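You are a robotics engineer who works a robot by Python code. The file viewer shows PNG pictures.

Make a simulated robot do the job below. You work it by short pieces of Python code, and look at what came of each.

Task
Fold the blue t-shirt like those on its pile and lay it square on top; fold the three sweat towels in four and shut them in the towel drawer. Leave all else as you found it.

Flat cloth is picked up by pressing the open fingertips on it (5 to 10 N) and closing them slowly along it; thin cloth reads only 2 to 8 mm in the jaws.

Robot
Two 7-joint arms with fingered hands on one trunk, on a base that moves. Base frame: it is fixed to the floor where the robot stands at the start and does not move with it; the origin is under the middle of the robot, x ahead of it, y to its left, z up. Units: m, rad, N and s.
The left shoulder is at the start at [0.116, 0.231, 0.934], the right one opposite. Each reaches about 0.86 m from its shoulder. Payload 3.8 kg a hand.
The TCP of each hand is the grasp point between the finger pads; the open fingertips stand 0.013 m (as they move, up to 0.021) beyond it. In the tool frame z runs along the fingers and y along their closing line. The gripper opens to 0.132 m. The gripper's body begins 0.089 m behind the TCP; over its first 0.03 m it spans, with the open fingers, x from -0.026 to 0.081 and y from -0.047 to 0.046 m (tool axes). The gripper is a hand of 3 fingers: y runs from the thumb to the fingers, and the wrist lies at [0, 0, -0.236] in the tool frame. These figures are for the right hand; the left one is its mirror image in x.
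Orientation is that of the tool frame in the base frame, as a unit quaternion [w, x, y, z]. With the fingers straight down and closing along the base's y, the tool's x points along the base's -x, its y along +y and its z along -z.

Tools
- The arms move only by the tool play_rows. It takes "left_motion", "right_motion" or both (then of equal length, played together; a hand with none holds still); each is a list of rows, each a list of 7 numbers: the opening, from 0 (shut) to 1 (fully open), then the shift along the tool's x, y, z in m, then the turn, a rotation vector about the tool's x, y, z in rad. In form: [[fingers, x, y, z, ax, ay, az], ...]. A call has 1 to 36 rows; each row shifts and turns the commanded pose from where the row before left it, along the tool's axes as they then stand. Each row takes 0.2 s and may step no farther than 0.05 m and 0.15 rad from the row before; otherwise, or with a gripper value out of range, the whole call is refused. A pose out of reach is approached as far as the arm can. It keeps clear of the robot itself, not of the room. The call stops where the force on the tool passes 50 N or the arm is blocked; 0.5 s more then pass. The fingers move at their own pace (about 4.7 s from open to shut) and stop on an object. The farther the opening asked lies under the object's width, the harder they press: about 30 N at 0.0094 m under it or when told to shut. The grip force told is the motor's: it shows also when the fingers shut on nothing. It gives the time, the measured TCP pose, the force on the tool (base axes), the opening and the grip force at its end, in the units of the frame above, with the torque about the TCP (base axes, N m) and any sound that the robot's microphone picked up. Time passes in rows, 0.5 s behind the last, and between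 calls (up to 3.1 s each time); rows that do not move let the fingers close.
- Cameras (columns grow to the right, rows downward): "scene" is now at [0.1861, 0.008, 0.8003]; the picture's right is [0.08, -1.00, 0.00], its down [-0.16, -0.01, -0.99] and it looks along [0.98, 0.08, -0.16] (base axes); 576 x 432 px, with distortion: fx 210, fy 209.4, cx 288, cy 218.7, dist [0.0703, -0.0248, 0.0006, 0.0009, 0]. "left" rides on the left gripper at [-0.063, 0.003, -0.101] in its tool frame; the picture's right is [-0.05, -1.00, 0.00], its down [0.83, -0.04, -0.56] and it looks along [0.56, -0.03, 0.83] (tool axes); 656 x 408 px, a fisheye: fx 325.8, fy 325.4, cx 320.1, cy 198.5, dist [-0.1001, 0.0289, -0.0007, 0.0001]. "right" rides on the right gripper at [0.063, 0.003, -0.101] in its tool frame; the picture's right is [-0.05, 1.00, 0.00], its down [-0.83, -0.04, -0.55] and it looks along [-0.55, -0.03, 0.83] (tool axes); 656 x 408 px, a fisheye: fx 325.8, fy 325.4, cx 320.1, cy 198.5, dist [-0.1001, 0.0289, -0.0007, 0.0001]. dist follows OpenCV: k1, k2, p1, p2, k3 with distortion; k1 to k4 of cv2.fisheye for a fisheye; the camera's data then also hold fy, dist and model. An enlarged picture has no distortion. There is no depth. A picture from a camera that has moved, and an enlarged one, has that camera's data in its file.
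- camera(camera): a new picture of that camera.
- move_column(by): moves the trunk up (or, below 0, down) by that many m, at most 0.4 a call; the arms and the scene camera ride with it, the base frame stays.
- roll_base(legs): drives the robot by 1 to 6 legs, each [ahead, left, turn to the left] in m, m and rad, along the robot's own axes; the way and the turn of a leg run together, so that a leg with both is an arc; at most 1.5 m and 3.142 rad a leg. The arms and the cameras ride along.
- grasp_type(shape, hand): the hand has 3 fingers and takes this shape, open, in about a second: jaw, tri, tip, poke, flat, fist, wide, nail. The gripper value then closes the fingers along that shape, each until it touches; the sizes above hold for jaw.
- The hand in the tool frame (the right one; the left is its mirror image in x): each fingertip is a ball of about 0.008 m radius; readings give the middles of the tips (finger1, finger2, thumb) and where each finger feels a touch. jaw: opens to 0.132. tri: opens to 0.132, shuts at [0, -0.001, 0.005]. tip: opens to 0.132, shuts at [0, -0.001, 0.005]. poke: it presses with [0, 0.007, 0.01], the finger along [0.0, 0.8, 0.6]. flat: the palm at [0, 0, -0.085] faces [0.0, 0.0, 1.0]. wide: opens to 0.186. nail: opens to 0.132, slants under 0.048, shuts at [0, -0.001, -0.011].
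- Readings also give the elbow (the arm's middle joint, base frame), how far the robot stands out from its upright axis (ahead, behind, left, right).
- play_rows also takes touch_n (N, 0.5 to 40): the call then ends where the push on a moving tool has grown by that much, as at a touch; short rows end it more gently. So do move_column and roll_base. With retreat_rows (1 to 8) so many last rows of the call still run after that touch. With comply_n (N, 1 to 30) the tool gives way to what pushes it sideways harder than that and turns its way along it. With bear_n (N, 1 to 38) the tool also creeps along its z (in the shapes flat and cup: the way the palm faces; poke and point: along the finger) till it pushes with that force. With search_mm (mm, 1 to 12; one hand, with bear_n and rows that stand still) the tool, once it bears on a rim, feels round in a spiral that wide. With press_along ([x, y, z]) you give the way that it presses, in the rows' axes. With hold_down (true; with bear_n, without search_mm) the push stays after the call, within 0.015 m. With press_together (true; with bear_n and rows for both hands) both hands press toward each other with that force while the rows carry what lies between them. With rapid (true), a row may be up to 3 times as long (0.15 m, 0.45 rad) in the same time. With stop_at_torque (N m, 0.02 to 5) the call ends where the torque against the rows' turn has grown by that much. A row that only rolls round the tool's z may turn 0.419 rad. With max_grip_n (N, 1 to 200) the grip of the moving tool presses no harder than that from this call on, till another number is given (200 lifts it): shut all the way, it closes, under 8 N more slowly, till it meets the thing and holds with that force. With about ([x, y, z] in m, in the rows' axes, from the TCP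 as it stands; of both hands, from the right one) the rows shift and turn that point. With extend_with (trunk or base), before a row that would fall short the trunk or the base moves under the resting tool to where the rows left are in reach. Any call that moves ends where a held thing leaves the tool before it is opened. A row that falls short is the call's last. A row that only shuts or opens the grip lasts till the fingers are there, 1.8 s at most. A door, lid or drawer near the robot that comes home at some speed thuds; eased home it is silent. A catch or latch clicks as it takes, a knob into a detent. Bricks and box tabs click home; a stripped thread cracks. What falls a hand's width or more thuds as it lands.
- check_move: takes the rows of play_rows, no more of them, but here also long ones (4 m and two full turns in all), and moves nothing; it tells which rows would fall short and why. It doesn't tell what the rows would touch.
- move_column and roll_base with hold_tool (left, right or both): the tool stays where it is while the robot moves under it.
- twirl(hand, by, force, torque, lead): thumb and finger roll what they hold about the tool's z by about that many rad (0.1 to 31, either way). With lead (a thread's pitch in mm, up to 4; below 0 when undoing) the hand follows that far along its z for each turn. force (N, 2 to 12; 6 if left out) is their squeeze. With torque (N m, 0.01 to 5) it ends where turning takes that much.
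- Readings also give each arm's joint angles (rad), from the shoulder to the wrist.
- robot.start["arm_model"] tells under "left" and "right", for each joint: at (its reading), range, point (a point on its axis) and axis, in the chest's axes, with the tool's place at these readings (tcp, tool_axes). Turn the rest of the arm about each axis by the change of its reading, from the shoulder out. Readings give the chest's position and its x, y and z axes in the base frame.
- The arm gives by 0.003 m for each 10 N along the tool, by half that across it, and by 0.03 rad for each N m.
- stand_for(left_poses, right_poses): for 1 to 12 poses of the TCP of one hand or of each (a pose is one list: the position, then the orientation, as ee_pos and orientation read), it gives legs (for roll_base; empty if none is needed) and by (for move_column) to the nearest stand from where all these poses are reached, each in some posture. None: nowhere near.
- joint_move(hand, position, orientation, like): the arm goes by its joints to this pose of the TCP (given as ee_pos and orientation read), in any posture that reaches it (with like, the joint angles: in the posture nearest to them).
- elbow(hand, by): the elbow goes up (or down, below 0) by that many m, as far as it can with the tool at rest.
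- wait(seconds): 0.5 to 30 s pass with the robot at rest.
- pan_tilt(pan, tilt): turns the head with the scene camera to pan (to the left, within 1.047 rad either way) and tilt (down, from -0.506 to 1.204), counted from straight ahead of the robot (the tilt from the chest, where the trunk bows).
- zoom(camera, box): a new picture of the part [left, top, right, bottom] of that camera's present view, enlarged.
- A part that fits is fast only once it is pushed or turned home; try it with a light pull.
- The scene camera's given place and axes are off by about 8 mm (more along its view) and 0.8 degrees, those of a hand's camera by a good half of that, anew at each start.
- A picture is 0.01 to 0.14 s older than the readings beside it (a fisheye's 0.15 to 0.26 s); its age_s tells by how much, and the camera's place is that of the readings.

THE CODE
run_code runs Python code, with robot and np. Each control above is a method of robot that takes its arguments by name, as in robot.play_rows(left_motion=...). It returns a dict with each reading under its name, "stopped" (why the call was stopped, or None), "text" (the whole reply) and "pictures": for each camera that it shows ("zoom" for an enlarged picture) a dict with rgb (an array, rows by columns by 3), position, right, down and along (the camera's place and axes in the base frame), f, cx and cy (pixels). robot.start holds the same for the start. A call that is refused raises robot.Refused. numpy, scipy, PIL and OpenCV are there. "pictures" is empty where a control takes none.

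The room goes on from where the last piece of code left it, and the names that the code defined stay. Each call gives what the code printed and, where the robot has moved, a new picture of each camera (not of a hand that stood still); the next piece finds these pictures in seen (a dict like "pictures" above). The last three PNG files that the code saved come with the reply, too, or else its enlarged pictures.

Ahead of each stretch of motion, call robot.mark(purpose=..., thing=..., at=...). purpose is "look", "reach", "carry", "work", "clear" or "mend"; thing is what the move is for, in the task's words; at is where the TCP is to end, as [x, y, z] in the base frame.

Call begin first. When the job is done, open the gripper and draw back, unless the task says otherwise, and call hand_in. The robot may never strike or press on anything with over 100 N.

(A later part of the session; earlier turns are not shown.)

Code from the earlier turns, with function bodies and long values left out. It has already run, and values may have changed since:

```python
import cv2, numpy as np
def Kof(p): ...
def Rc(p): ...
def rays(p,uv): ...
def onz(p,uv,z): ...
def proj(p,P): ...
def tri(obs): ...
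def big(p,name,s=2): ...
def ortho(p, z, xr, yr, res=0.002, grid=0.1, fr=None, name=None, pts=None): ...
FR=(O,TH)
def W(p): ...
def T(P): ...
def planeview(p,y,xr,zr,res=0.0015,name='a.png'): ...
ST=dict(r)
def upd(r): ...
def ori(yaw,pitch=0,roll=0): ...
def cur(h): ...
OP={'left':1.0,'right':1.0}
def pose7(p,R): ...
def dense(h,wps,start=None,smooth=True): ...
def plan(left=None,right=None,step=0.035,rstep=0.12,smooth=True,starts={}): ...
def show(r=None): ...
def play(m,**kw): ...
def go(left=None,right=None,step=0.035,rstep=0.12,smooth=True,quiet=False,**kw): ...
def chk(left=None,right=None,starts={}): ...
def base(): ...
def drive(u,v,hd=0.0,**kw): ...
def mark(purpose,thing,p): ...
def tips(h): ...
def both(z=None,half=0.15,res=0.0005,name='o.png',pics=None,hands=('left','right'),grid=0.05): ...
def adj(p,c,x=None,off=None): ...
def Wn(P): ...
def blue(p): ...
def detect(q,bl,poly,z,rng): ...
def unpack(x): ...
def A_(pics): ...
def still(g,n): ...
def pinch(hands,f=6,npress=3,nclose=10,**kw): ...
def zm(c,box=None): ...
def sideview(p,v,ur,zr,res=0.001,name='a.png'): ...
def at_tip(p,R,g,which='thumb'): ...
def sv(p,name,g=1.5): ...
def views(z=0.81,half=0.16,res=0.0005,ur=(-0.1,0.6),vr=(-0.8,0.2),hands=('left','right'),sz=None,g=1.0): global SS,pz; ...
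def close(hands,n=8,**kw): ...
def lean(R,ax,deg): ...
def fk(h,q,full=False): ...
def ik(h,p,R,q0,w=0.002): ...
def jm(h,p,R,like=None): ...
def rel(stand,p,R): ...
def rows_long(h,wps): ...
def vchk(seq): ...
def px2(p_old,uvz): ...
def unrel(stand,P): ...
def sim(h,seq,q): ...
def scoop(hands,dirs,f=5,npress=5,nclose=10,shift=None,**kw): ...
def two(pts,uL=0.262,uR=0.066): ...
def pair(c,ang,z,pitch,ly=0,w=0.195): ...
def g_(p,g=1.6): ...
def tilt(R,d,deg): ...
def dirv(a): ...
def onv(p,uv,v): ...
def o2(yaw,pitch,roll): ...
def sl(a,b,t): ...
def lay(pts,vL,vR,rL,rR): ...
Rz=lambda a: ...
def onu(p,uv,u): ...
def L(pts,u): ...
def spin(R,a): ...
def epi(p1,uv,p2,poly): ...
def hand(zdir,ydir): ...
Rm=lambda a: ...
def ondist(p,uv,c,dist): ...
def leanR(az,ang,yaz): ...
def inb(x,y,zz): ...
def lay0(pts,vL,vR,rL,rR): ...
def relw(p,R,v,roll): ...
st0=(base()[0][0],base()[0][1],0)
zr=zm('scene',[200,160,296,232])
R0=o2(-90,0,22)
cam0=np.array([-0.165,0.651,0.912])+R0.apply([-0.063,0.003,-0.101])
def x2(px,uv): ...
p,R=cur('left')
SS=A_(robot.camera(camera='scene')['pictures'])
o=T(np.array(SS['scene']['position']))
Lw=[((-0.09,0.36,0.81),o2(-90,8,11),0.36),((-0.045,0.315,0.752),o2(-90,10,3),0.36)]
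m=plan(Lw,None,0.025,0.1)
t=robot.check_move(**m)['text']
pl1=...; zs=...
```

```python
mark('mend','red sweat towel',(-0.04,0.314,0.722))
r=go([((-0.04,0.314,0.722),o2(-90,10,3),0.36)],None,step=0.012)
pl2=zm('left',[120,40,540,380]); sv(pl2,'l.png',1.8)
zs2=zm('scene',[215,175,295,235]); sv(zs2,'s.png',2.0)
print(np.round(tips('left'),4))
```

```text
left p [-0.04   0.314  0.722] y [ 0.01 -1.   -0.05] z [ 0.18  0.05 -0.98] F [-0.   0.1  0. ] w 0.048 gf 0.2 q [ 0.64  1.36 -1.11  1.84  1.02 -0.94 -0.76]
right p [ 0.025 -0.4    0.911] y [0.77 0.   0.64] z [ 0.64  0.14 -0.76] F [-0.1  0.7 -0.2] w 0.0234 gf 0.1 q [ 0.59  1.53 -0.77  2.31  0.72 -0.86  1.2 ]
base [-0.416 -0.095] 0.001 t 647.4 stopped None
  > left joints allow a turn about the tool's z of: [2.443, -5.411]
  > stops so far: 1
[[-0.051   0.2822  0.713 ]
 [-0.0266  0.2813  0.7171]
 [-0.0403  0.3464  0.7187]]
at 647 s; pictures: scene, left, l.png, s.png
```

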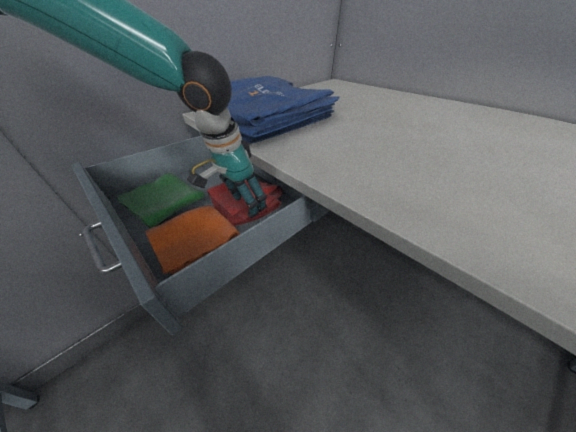

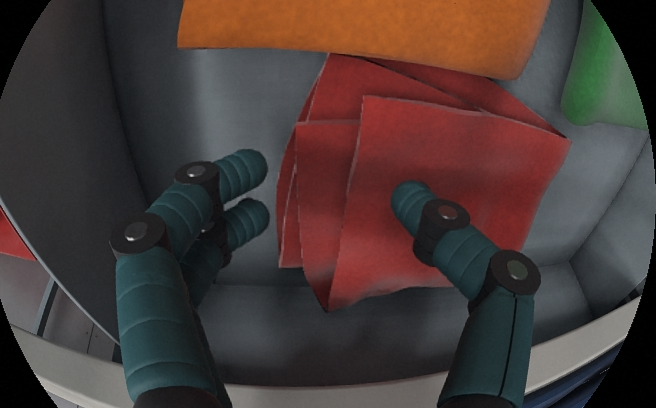

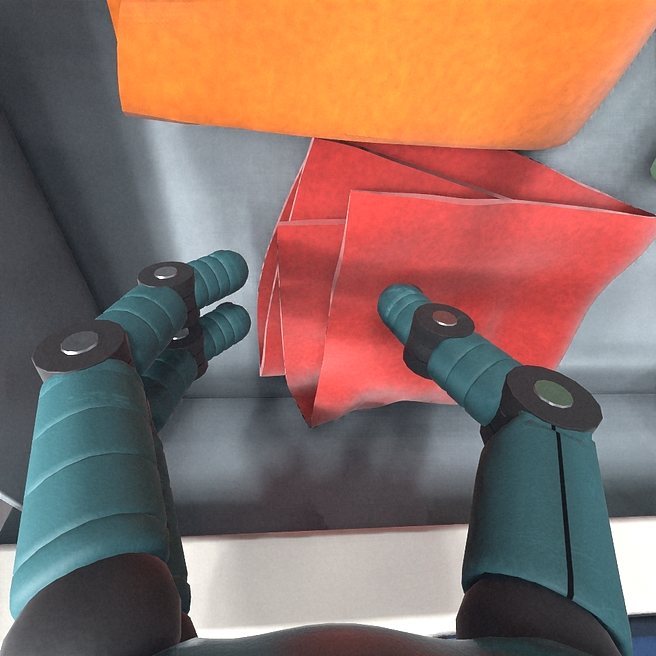

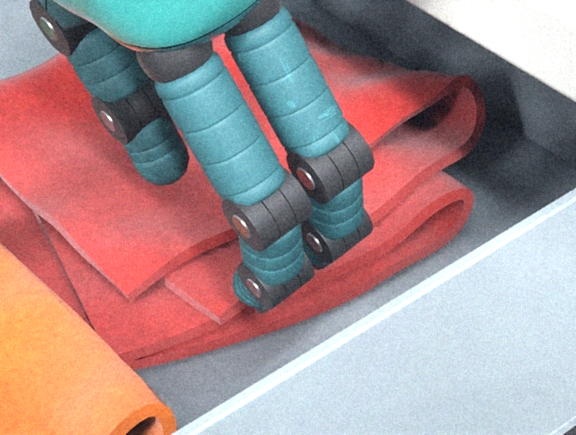

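```python
tp=tips('left')
print(proj(zs2,[W(t) for t in tp]), proj(pl2,[W(t) for t in tp]))
for n,a,b in[('2nd',(221,321),(278,225)),('top',(130,298),(351,191))]:
    X,e=tri([(zs2,a),(pl2,b)]); print(n,np.round(T(X),4),e)
for n,a,b in[('2nd',(270,203),(278,225)),('top',(328,174),(351,191)),('lowloop',(257,342),(260,376)),('uploop',(303,388),(313,427))]:
    X,e=tri([(pl1,a),(pl2,b)]); print(n,np.round(T(X),4),e)
```

```text
[[257.1545 264.5197]
 [319.9312 219.8956]
 [161.2075 143.3281]] [[221.179  267.4751]
 [224.7986 324.0288]
 [399.3534 302.8889]]
2nd [-0.0532  0.3011  0.6812] [array([ 6.1, -8.2]), array([-0.4, -8.1])]
top [-0.0688  0.3297  0.6817] [array([ 6.3, -6.4]), array([ 0.8, -7.9])]
2nd [-0.0583  0.3     0.6972] [array([ 3.4, -1.1]), array([-4.1,  1.3])]
top [-0.0813  0.3212  0.7185] [array([ 2.9, -3.5]), array([-3.8,  4.4])]
lowloop [0.033  0.2903 0.7005] [array([ 2.1, -0.2]), array([-2.4,  0.3])]
uploop [0.0524 0.3193 0.7207] [array([ 2.5, -0.6]), array([-2.8,  0.7])]
at 647 s; pictures: none, as the robot has not moved
```

```python
off=np.array([3,-22])
for n,a,b in[('2nd',(221,321),(278,225)),('top',(130,298),(351,191)),('3rd',(130,359),(314,138)),('lowloop',(470,200),(260,376))]:
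    X,e=tri([(zs2,np.array(a)+off),(pl2,b)]); print(n,np.round(T(X),4),e)
sv(zm('scene',[232,198,277,228]),'s.png',2.2)
```

```text
2nd [-0.0532  0.3014  0.6873] [array([ 0.3, -0.4]), array([-0. , -0.3])]
top [-0.0695  0.3281  0.6902] [array([-0. , -0.1]), array([-0. ,  0.1])]
3rd [-0.0826  0.3139  0.6802] [array([-3.8,  2.5]), array([-0.9,  4.5])]
lowloop [0.047  0.2901 0.6894] [array([ 0.6, -3.5]), array([-0.6, -1.9])]
at 647 s; pictures: s.png
```

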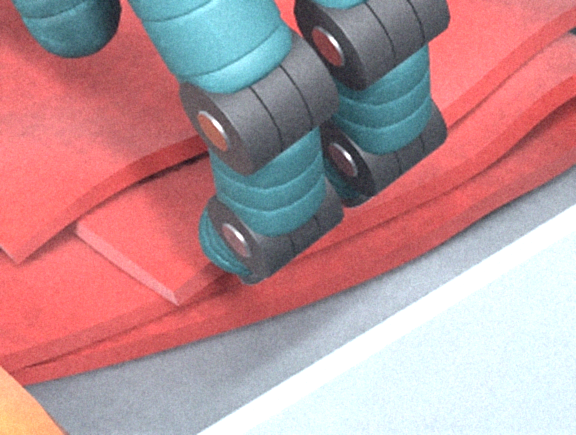

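```python
mark('mend','red sweat towel',(-0.038,0.338,0.7005))
r=go([((-0.038,0.314,0.7005),o2(-90,10,3),0.36)],None,step=0.006,touch_n=4)
print(np.round(tips('left'),4))
pl3=zm('left',[190,80,450,290]); sv(pl3,'l.png',2.0)
sv(zm('scene',[228,194,282,230]),'s.png',2.2)
```

```text
left p [-0.037  0.314  0.701] y [ 0.01 -1.   -0.05] z [ 0.17  0.05 -0.98] F [-0.5  0.3  0.5] w 0.048 gf 0.0 q [ 0.64  1.31 -1.12  1.78  1.   -0.92 -0.77]
right p [ 0.025 -0.4    0.911] y [0.77 0.   0.64] z [ 0.64  0.14 -0.76] F [-0.   0.5 -0.1] w 0.0234 gf 0.0 q [ 0.59  1.53 -0.77  2.31  0.72 -0.86  1.2 ]
base [-0.416 -0.095] 0.001 t 648.6 stopped None
  > left joints allow a turn about the tool's z of: [2.443, -5.411]
  > stops so far: 1
[[-0.0479  0.2823  0.6921]
 [-0.0235  0.2815  0.696 ]
 [-0.0373  0.3465  0.698 ]]
at 649 s; pictures: scene, left, l.png, s.png
```

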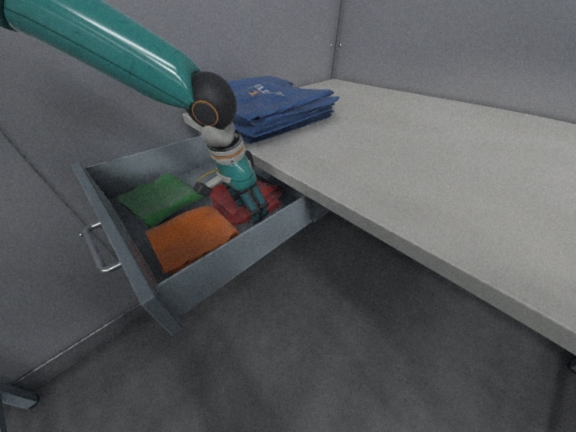

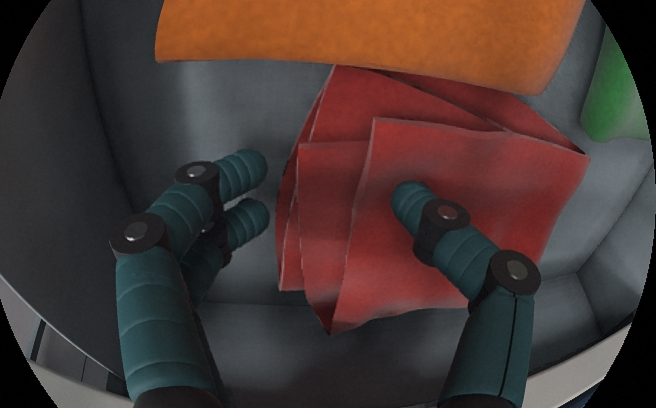

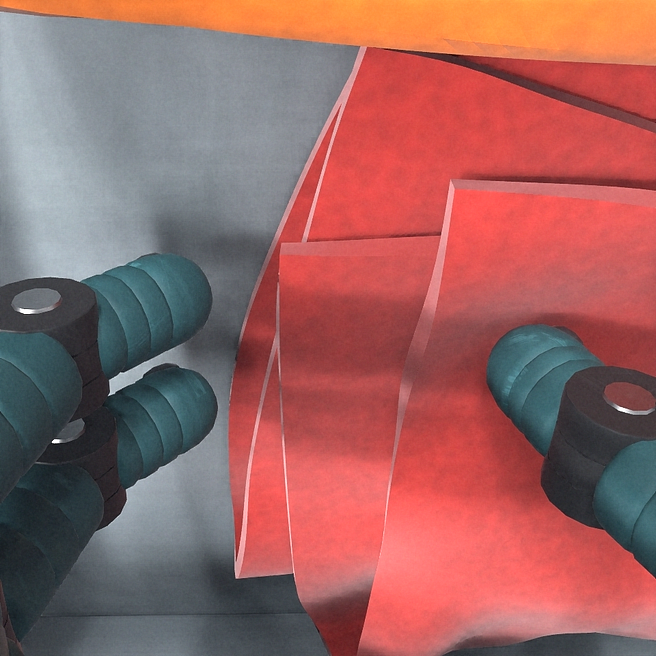

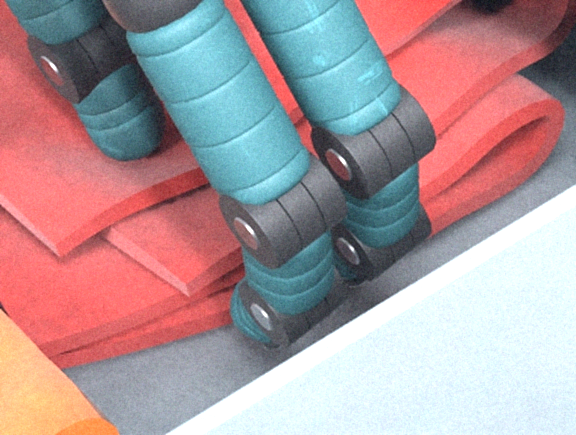

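```python
def sweep(g1,n,dz=0,**kw):
    g0=OP['left']; s=0.066*(g0-g1); R=cur('left')[1]
    d=np.array([0,-s,0])/n+R.inv().apply([0,0,dz])/n
    return play({'left_motion':[[float(a),*map(float,d),0,0,0] for a in np.linspace(g0,g1,n+1)[1:]]},**kw)
r=sweep(0.17,7,dz=-0.0008,max_grip_n=10); show(r)
print(np.round(tips('left'),4))
pl4=zm('left',[190,80,450,290]); sv(pl4,'l.png',2.0)
sv(zm('scene',[228,194,282,230]),'s.png',2.2)
```

```text
left p [-0.038  0.327  0.701] y [ 0.01 -1.   -0.05] z [ 0.17  0.05 -0.98] F [-0.3  0.4  0.6] w 0.0191 gf 5.4 q [ 0.63  1.33 -1.12  1.76  1.03 -0.9  -0.81]
right p [ 0.025 -0.4    0.911] y [0.77 0.   0.64] z [ 0.64  0.14 -0.76] F [0.  0.6 0.1] w 0.0234 gf 0.1 q [ 0.59  1.53 -0.77  2.31  0.72 -0.86  1.2 ]
base [-0.416 -0.095] 0.001 t 650.5 stopped None
  > left joints allow a turn about the tool's z of: [2.443, -6.283]
  > stops so far: 1
[[-0.0493  0.3133  0.6953]
 [-0.0253  0.3143  0.7   ]
 [-0.0382  0.3391  0.701 ]]
at 651 s; pictures: scene, left, l.png, s.png
```

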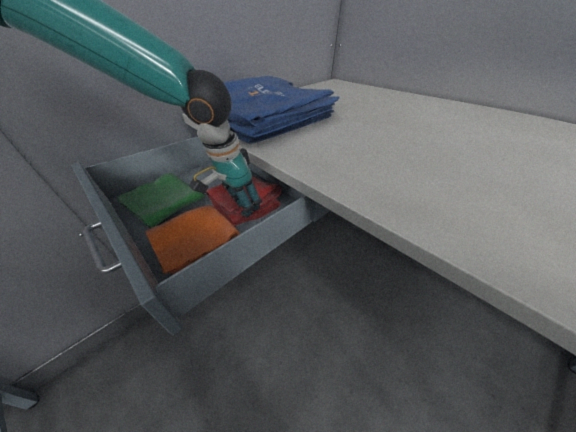

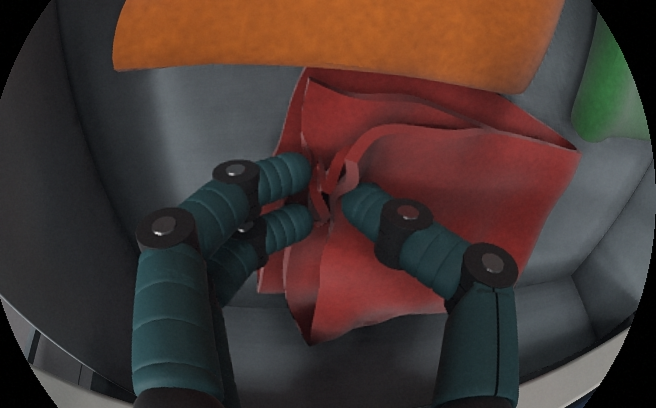

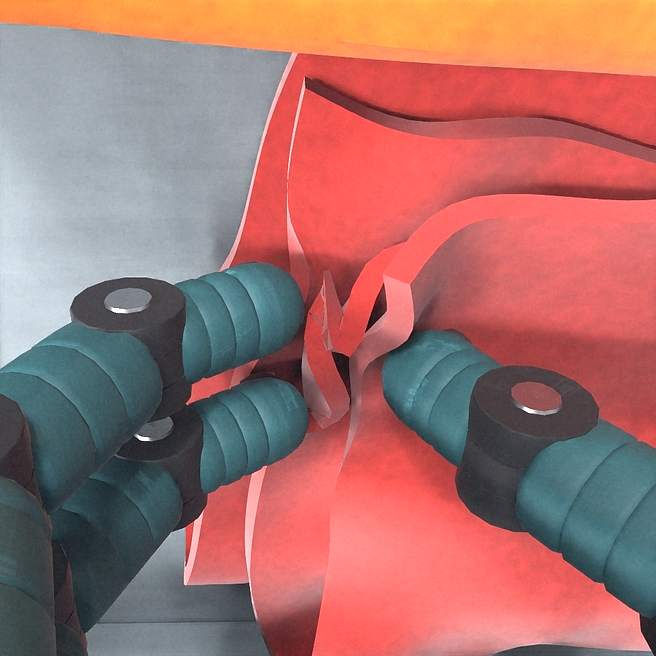

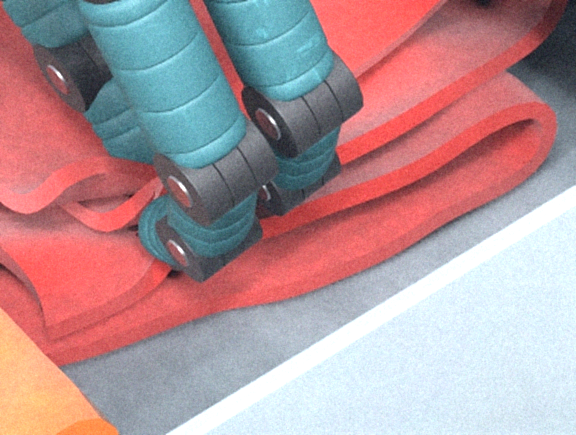

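```python
mark('mend','red sweat towel',(-0.04,0.325,0.716))
r=go([((-0.04,0.325,0.716),o2(-90,10,3),0.17)],None,step=0.005)
pl5=zm('left',[150,40,490,320]); sv(pl5,'l.png',2.0)
sv(zm('scene',[215,180,295,235]),'s.png',2.2)
```

```text
left p [-0.04   0.325  0.715] y [ 0.01 -1.   -0.05] z [ 0.17  0.05 -0.98] F [-0.2  0.  -0.4] w 0.0211 gf 0.0 q [ 0.63  1.36 -1.11  1.81  1.04 -0.92 -0.8 ]
right p [ 0.025 -0.4    0.911] y [0.77 0.   0.64] z [ 0.64  0.14 -0.76] F [-0.   0.5  0.1] w 0.0234 gf 0.0 q [ 0.59  1.53 -0.77  2.31  0.72 -0.86  1.2 ]
base [-0.416 -0.095] 0.001 t 651.9 stopped stopped in row 3 (left hand): the held thing left the tool; the commanded pose is now the measured one
  > left joints allow a turn about the tool's z of: [2.269, -6.283]
  > stops so far: 1
  > stopped in row 3 (left hand): the held thing left the tool; the commanded pose is now the measured one
at 652 s; pictures: scene, left, l.png, s.png
```

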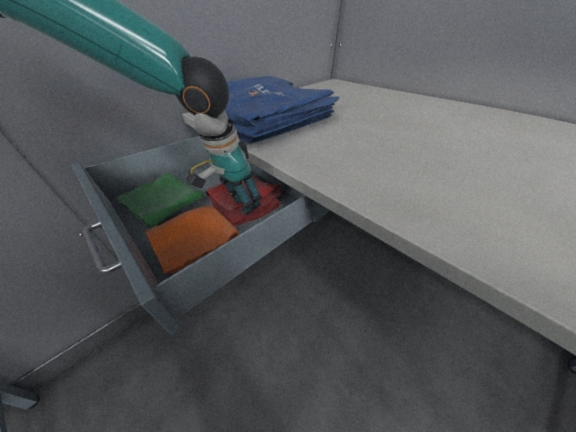

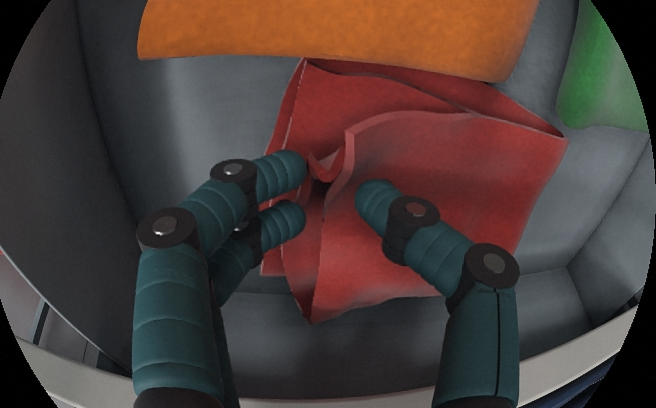

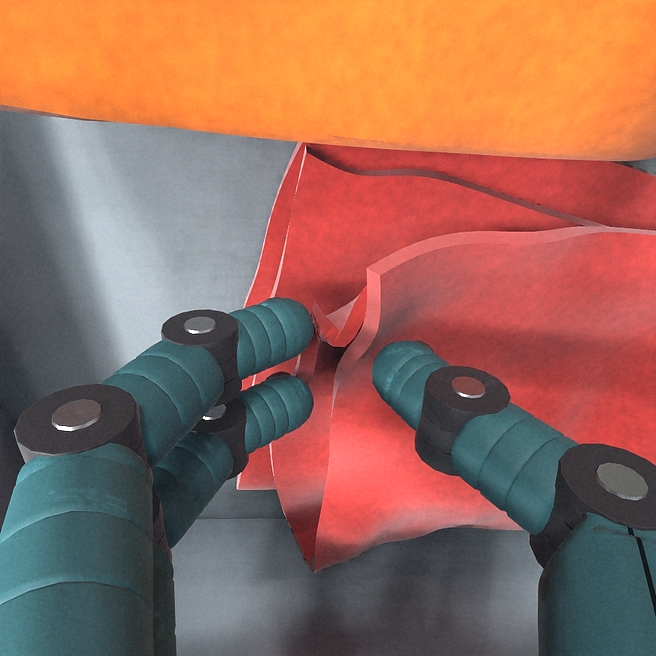

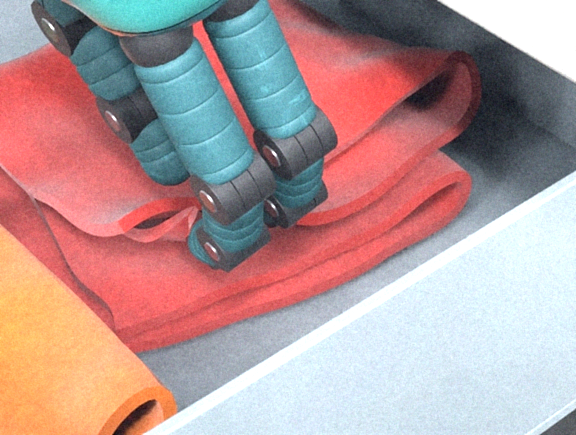

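```python
R=cur('left')[1]; d=R.inv().apply([-0.004,0.001,-0.007])/2
rows=[[0.17,*map(float,d),0,0,0]]*2+[[float(a),0,0,0,0,0,0] for a in np.linspace(0.17,0,5)[1:]]+still(0,2)
r=play({'left_motion':rows},max_grip_n=10); show(r)
pl5=zm('left',[150,40,490,320]); sv(pl5,'l.png',2.0)
sv(zm('scene',[215,180,295,235]),'s.png',2.2)
```

```text
left p [-0.044  0.326  0.708] y [ 0.01 -1.   -0.05] z [ 0.17  0.05 -0.98] F [ 0.   0.  -0.2] w 0.0027 gf 10.2 q [ 0.62  1.36 -1.12  1.8   1.02 -0.9  -0.79]
right p [ 0.025 -0.4    0.911] y [0.77 0.   0.64] z [ 0.64  0.14 -0.76] F [-0.2  0.6 -0.1] w 0.0234 gf 0.0 q [ 0.59  1.53 -0.77  2.31  0.72 -0.86  1.2 ]
base [-0.416 -0.095] 0.001 t 654.5 stopped None
  > left_mean force: [-0.08, 0.02, -0.18]
  > right_mean force: [0.12, 0.56, 0.04]
  > left joints allow a turn about the tool's z of: [2.443, -5.411]
  > stops so far: 1
at 654 s; pictures: scene, left, l.png, s.png
```

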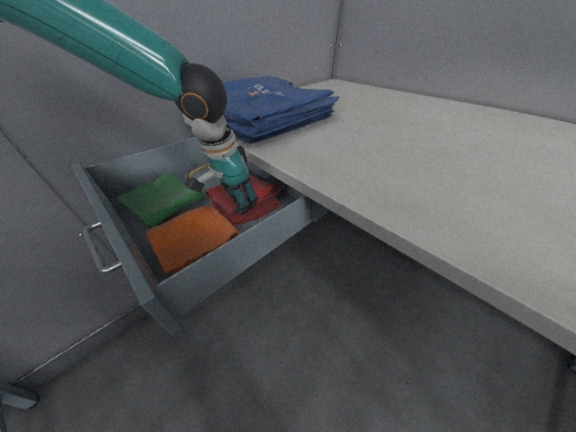

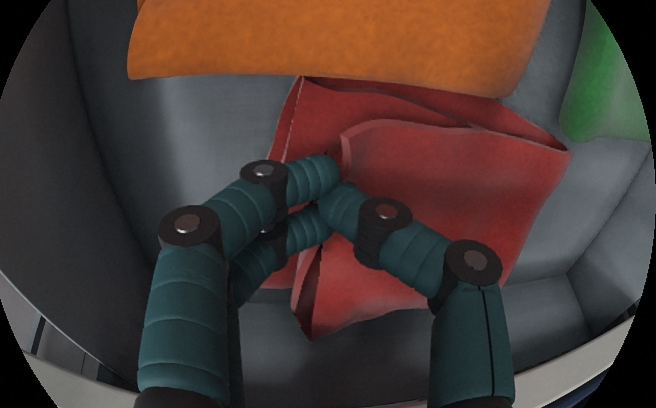

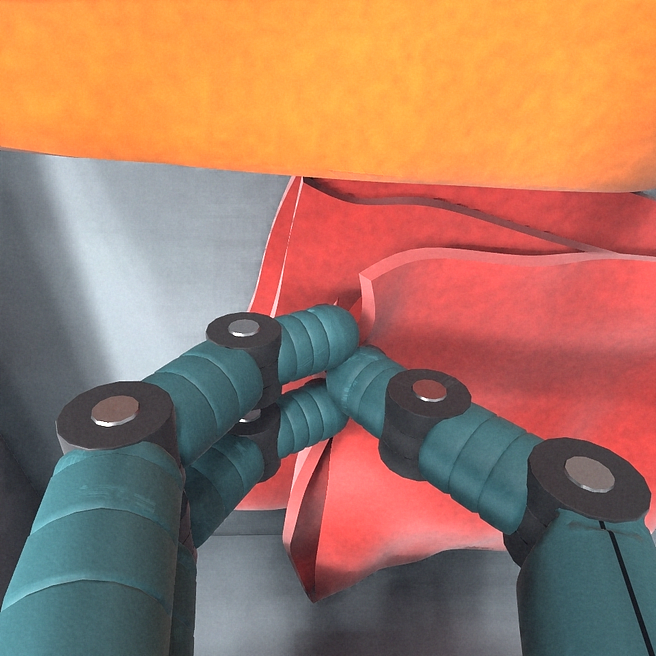

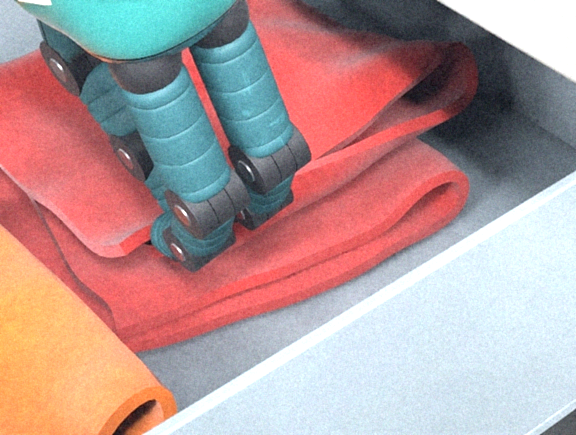

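```python
sv(zm('left',[260,110,400,260]),'l.png',2.4)
sv(zm('scene',[228,192,273,222]),'s.png',2.4)
print(np.round(tips('left'),4)); print([l for l in r['text'].split('\n') if 'touch' in l or 'feel' in l])
```

```text
[[-0.0555  0.3211  0.703 ]
 [-0.0321  0.3214  0.7075]
 [-0.0436  0.3301  0.7074]]
[]
at 654 s; pictures: l.png, s.png
```

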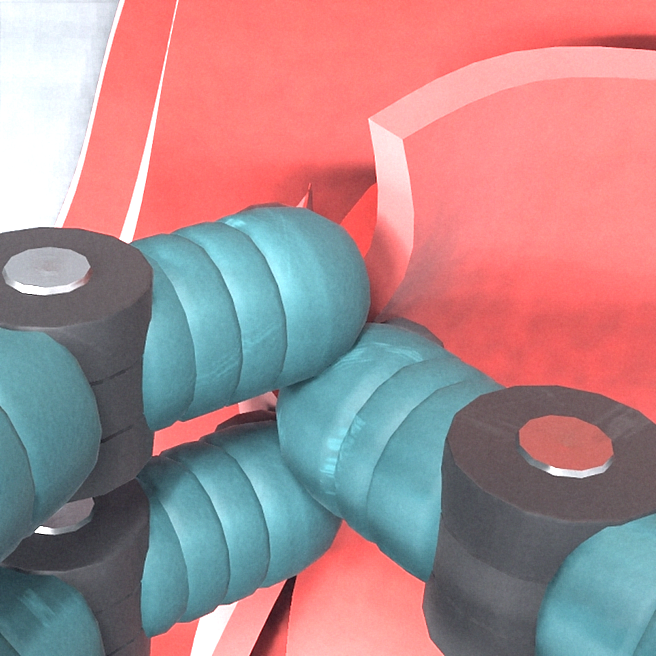

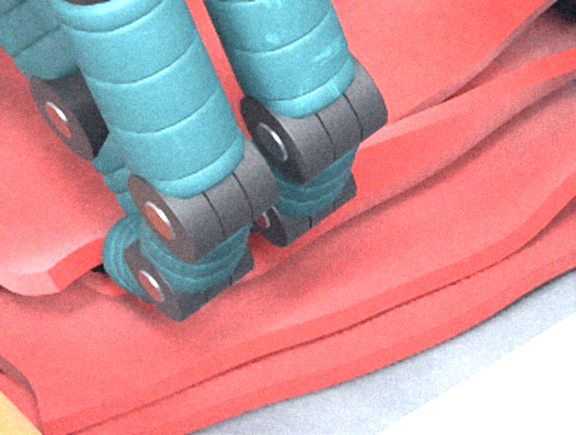

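```python
m=plan([((-0.04,0.323,0.713),o2(-90,9,4),0.34)],None,0.001,0.01)
print(len(m['left_motion']))
r=play(m); show(r); print(np.round(tips('left'),4))
pl5=zm('left',[190,80,450,290]); sv(pl5,'l.png',2.0)
zs5=zm('scene',[228,194,282,230]); sv(zs5,'s.png',2.2)
print(proj(zs5,[W(t) for t in tips('left')]))
```

```text
7
left p [-0.039  0.323  0.713] y [ 0.01 -1.   -0.07] z [ 0.16  0.07 -0.99] F [-0.3  0.1 -0.1] w 0.0445 gf 0.1 q [ 0.64  1.35 -1.12  1.8   1.03 -0.94 -0.79]
right p [ 0.025 -0.4    0.911] y [0.77 0.   0.64] z [ 0.64  0.14 -0.76] F [0.2 0.5 0.1] w 0.0234 gf 0.1 q [ 0.59  1.53 -0.77  2.31  0.72 -0.86  1.2 ]
base [-0.416 -0.095] 0.001 t 656.2 stopped None
  > left joints allow a turn about the tool's z of: [2.443, -5.411]
  > stops so far: 1
[[-0.0496  0.2932  0.7041]
 [-0.0265  0.2934  0.7082]
 [-0.0389  0.3545  0.7109]]
[[221.3684 215.8939]
 [304.715  151.4287]
 [ 90.7702  42.4443]]
at 656 s; pictures: scene, left, l.png, s.png
```

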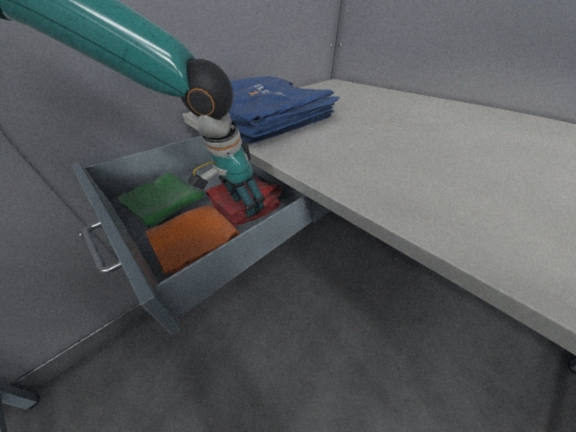

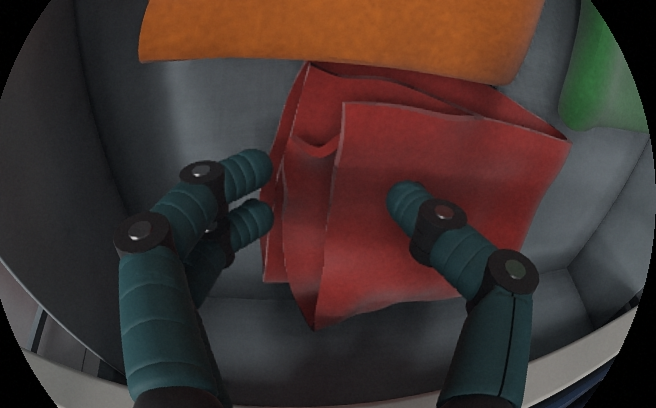

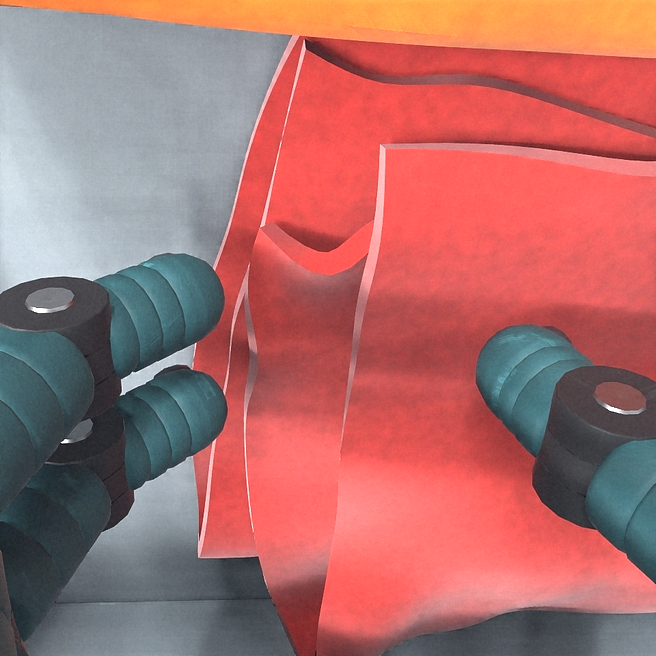

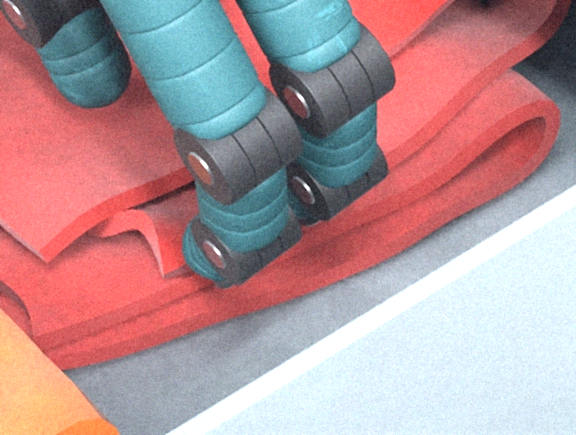

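```python
mark('mend','red sweat towel',(-0.039,0.332,0.699))
r=go([((-0.039,0.318,0.7025),o2(-90,9,4),0.34)],None,step=0.005,quiet=True)
R=cur('left')[1]; n=11
gs=np.linspace(0.34,0,n+1)[1:]
dv=[0.002]*7+[0]*4; dz=[0,0,-0.0005,-0.001,-0.001,-0.001,0,0,0,0,0]
rows=[[float(g),*map(float,R.inv().apply([0,a,b])),0,0,0] for g,a,b in zip(gs,dv,dz)]+still(0,2)
r=play({'left_motion':rows},max_grip_n=10); show(r); print(np.round(tips('left'),4))
pl5=zm('left',[190,80,450,290]); sv(pl5,'l.png',2.0)
zs5=zm('scene',[228,194,282,230]); sv(zs5,'s.png',2.2)
```

```text
left p [-0.04   0.332  0.7  ] y [ 0.02 -1.   -0.07] z [ 0.15  0.07 -0.99] F [-0.3 -0.3  1.1] w 0.0129 gf 10.4 q [ 0.63  1.33 -1.12  1.75  1.03 -0.92 -0.81]
right p [ 0.025 -0.4    0.911] y [0.77 0.   0.64] z [ 0.64  0.14 -0.76] F [-0.2  0.7  0.1] w 0.0234 gf 0.1 q [ 0.59  1.53 -0.77  2.31  0.72 -0.86  1.2 ]
base [-0.416 -0.095] 0.001 t 660.2 stopped None
  > left_mean force: [-0.37, -0.17, 1.1]
  > right_mean force: [0.17, 0.62, 0.1]
  > left joints allow a turn about the tool's z of: [2.269, -6.283]
  > stops so far: 1
[[-0.0505  0.3208  0.6929]
 [-0.027   0.3222  0.6985]
 [-0.039   0.342   0.6989]]
at 660 s; pictures: scene, left, l.png, s.png
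```

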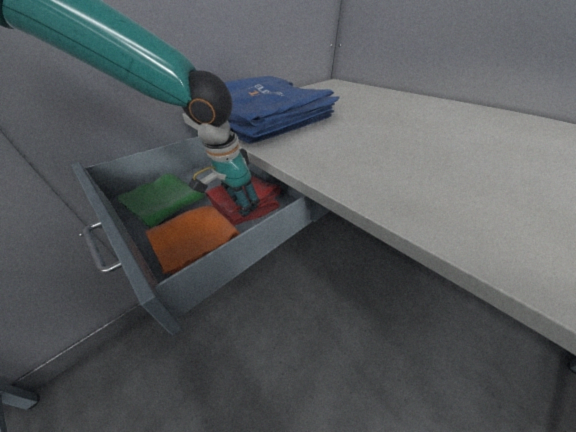

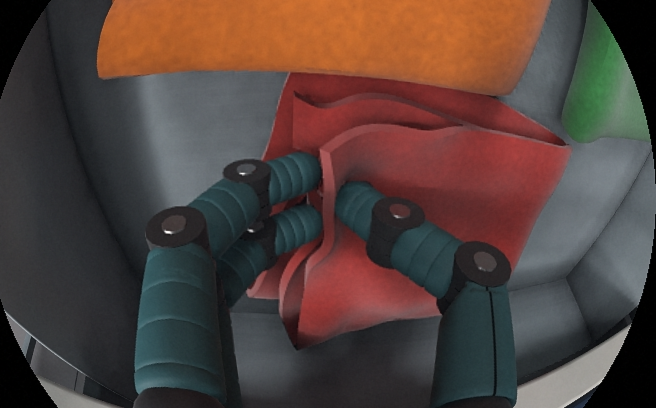

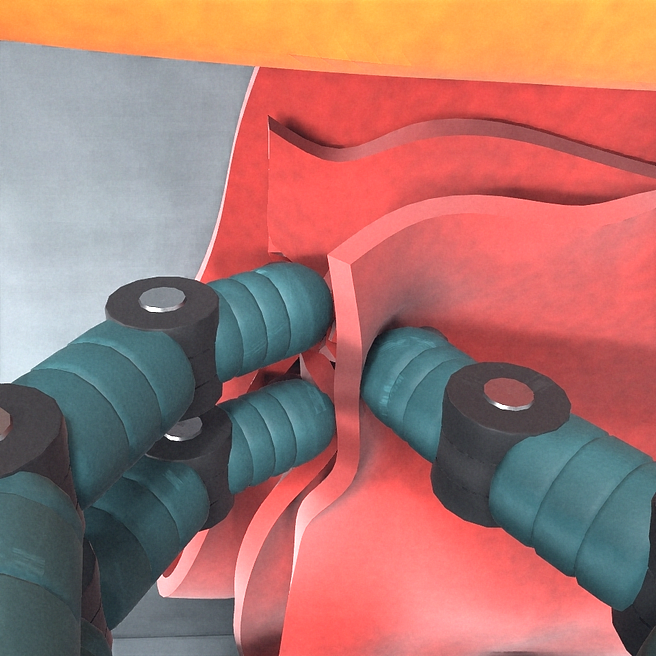

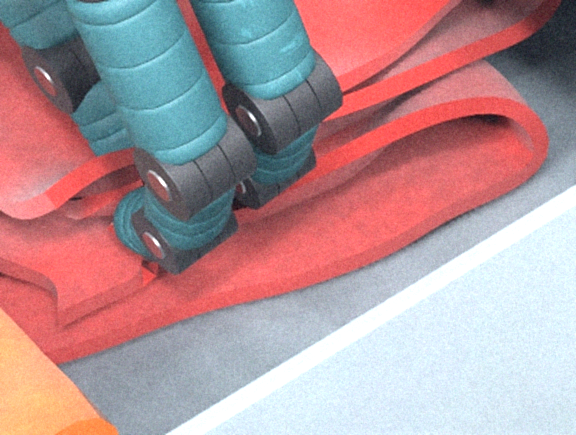

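```python
r=go([((-0.041,0.328,0.712),o2(-90,9,4),0)],None,step=0.004)
pl5=zm('left',[190,80,450,290]); sv(pl5,'l.png',2.0)
zs5=zm('scene',[228,194,282,230]); sv(zs5,'s.png',2.2)
```

```text
left p [-0.041  0.328  0.711] y [ 0.01 -1.   -0.07] z [ 0.15  0.07 -0.99] F [-0.1  0.2 -0.4] w 0.0113 gf 9.9 q [ 0.64  1.35 -1.11  1.79  1.03 -0.94 -0.8 ]
right p [ 0.025 -0.4    0.911] y [0.77 0.   0.64] z [ 0.64  0.14 -0.76] F [-0.   0.5  0. ] w 0.0234 gf 0.1 q [ 0.59  1.53 -0.77  2.31  0.72 -0.86  1.2 ]
base [-0.416 -0.095] 0.001 t 661.3 stopped None
  > left joints allow a turn about the tool's z of: [2.269, -6.283]
  > stops so far: 1
at 661 s; pictures: scene, left, l.png, s.png
```

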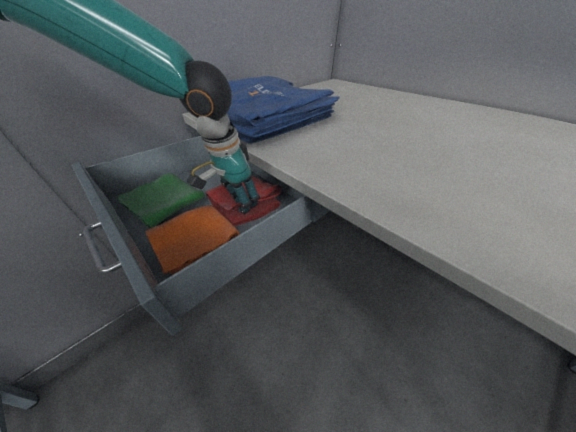

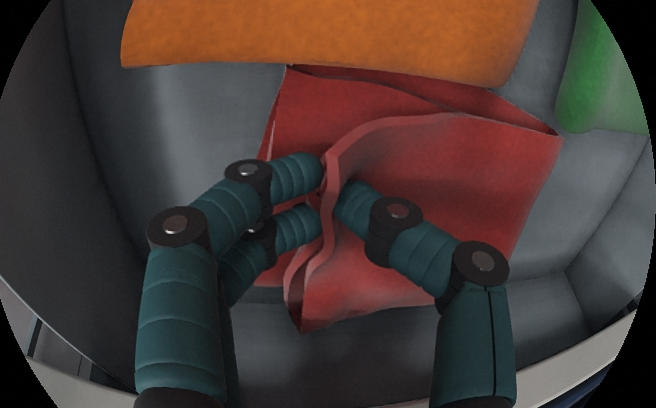

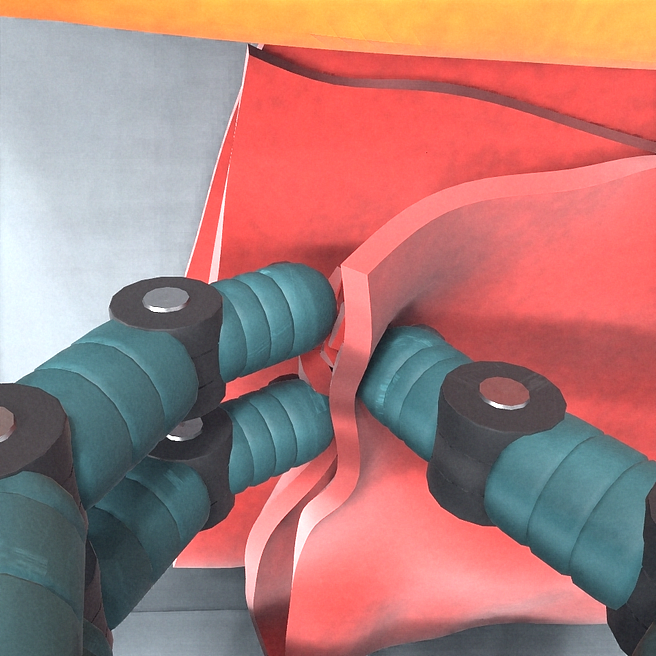

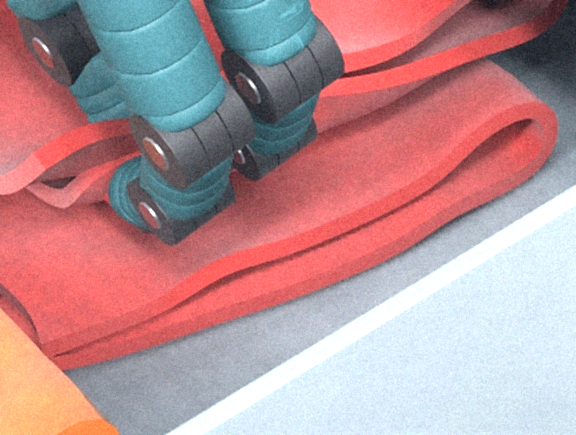

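```python
mark('mend','red sweat towel',(-0.066,0.323,0.716))
r=go([((-0.052,0.326,0.721),o2(-95,9,4),0),((-0.066,0.323,0.716),o2(-101,9,4),0)],None,step=0.005,rstep=0.04)
pl5=zm('left',[130,20,560,380]); sv(pl5,'l.png',2.0)
ortho(pl5,0.69,(-0.15,0.1),(0.22,0.5),res=0.0004,fr=FR,name='o1.png',grid=0.025,pts=tips('left'))
zs5=zm('scene',[200,165,296,237]); sv(zs5,'s.png',2.2)
```

```text
left p [-0.066  0.323  0.716] y [-0.18 -0.98 -0.1 ] z [ 0.16  0.07 -0.98] F [-0.2  0.  -0.3] w 0.009 gf 9.7 q [ 0.62  1.4  -1.14  1.89  0.99 -0.92 -0.92]
right p [ 0.025 -0.4    0.911] y [0.77 0.   0.64] z [ 0.64  0.14 -0.76] F [ 0.1  0.4 -0.2] w 0.0234 gf 0.2 q [ 0.59  1.53 -0.77  2.31  0.72 -0.86  1.2 ]
base [-0.416 -0.095] 0.001 t 663.2 stopped None
  > left joints allow a turn about the tool's z of: [2.269, -5.585]
  > stops so far: 1
at 663 s; pictures: scene, left, l.png, o1.png, s.png
```

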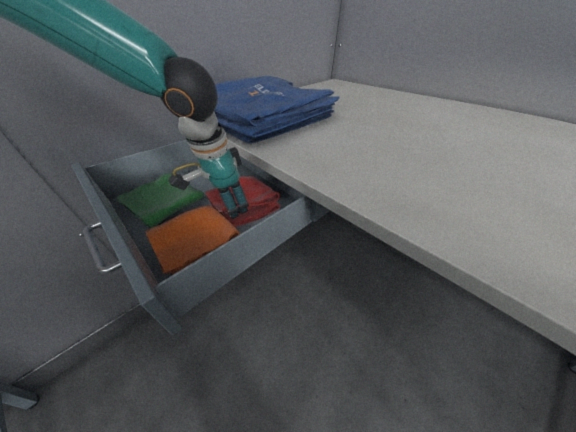

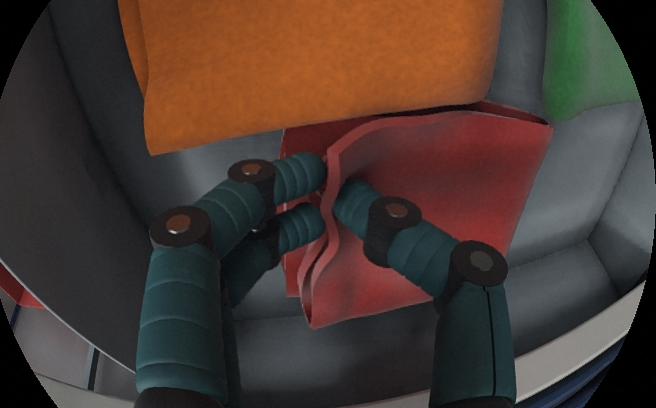

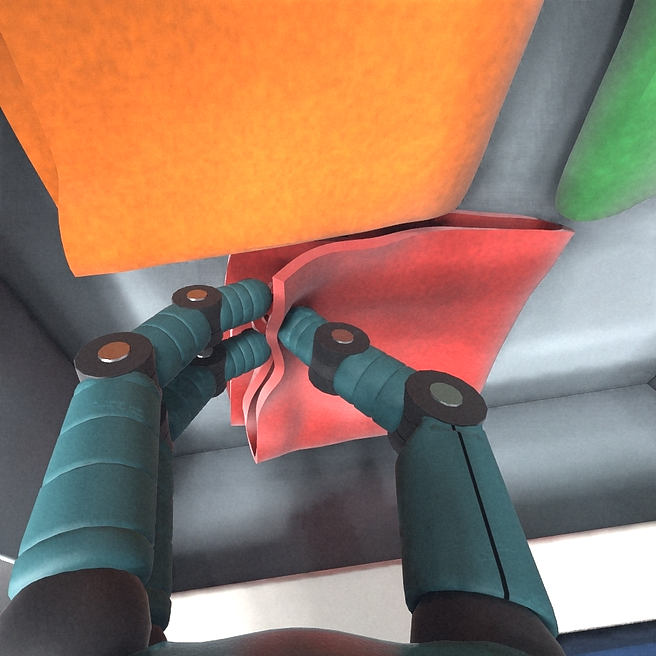

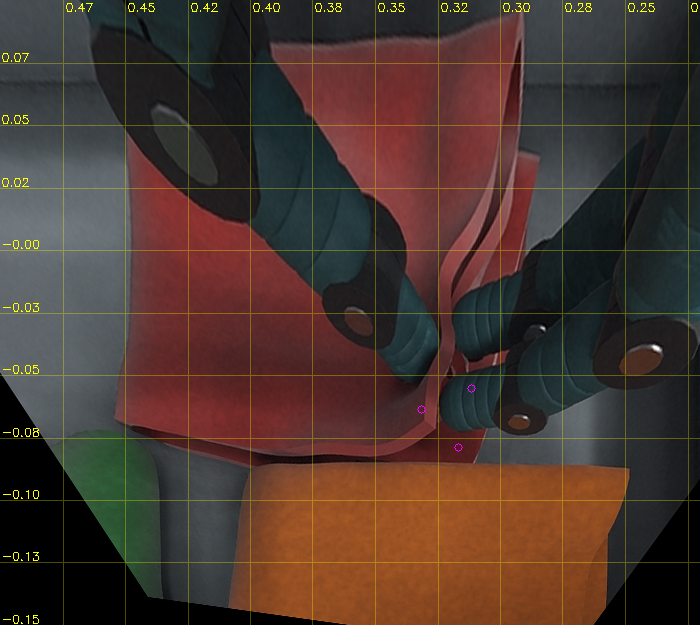

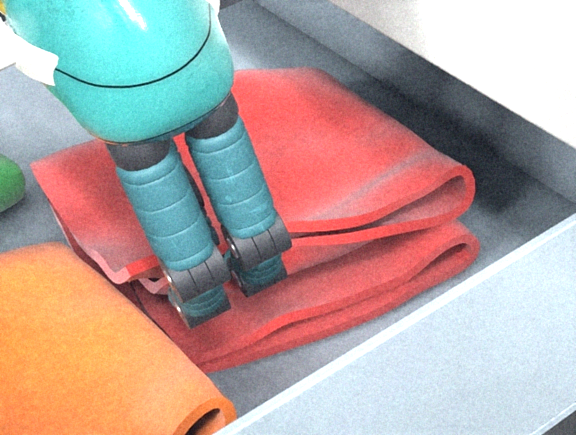

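```python
mark('clear','red sweat towel',(-0.09,0.33,0.79))
r=go([((-0.066,0.32,0.711),o2(-100,9,4),0)],None,step=0.004,quiet=True)
m=plan([((-0.064,0.32,0.716),o2(-95,9,0),0.28)],None,0.0011,0.02)
m2=plan([((-0.066,0.32,0.74),o2(-95,9,0),0.28),((-0.085,0.33,0.79),o2(-95,9,0),0.28)],None,0.015,0.1,starts={'left':(np.array((-0.064,0.32,0.716)),o2(-95,9,0))})
r=play({'left_motion':m['left_motion']+m2['left_motion']}); show(r)
pl5=zm('left',[130,20,560,380]); sv(pl5,'l.png',2.0)
ortho(pl5,0.69,(-0.15,0.1),(0.22,0.5),res=0.0004,fr=FR,name='o1.png',grid=0.025)
zs5=zm('scene',[200,165,296,237]); sv(zs5,'s.png',2.2)
```

```text
left p [-0.086  0.329  0.79 ] y [-0.08 -1.   -0.01] z [ 0.16 -0.   -0.99] F [-0.4 -0.1 -0.2] w 0.0367 gf 0.0 q [ 0.6   1.64 -1.06  2.06  1.21 -0.87 -0.9 ]
right p [ 0.025 -0.4    0.911] y [0.77 0.   0.64] z [ 0.64  0.14 -0.76] F [-0.3  0.5  0.1] w 0.0234 gf 0.1 q [ 0.59  1.53 -0.77  2.31  0.72 -0.86  1.2 ]
base [-0.416 -0.095] 0.001 t 666.8 stopped None
  > left joints allow a turn about the tool's z of: [2.094, -4.014]
  > stops so far: 1
at 667 s; pictures: scene, left, l.png, o1.png, s.png
```

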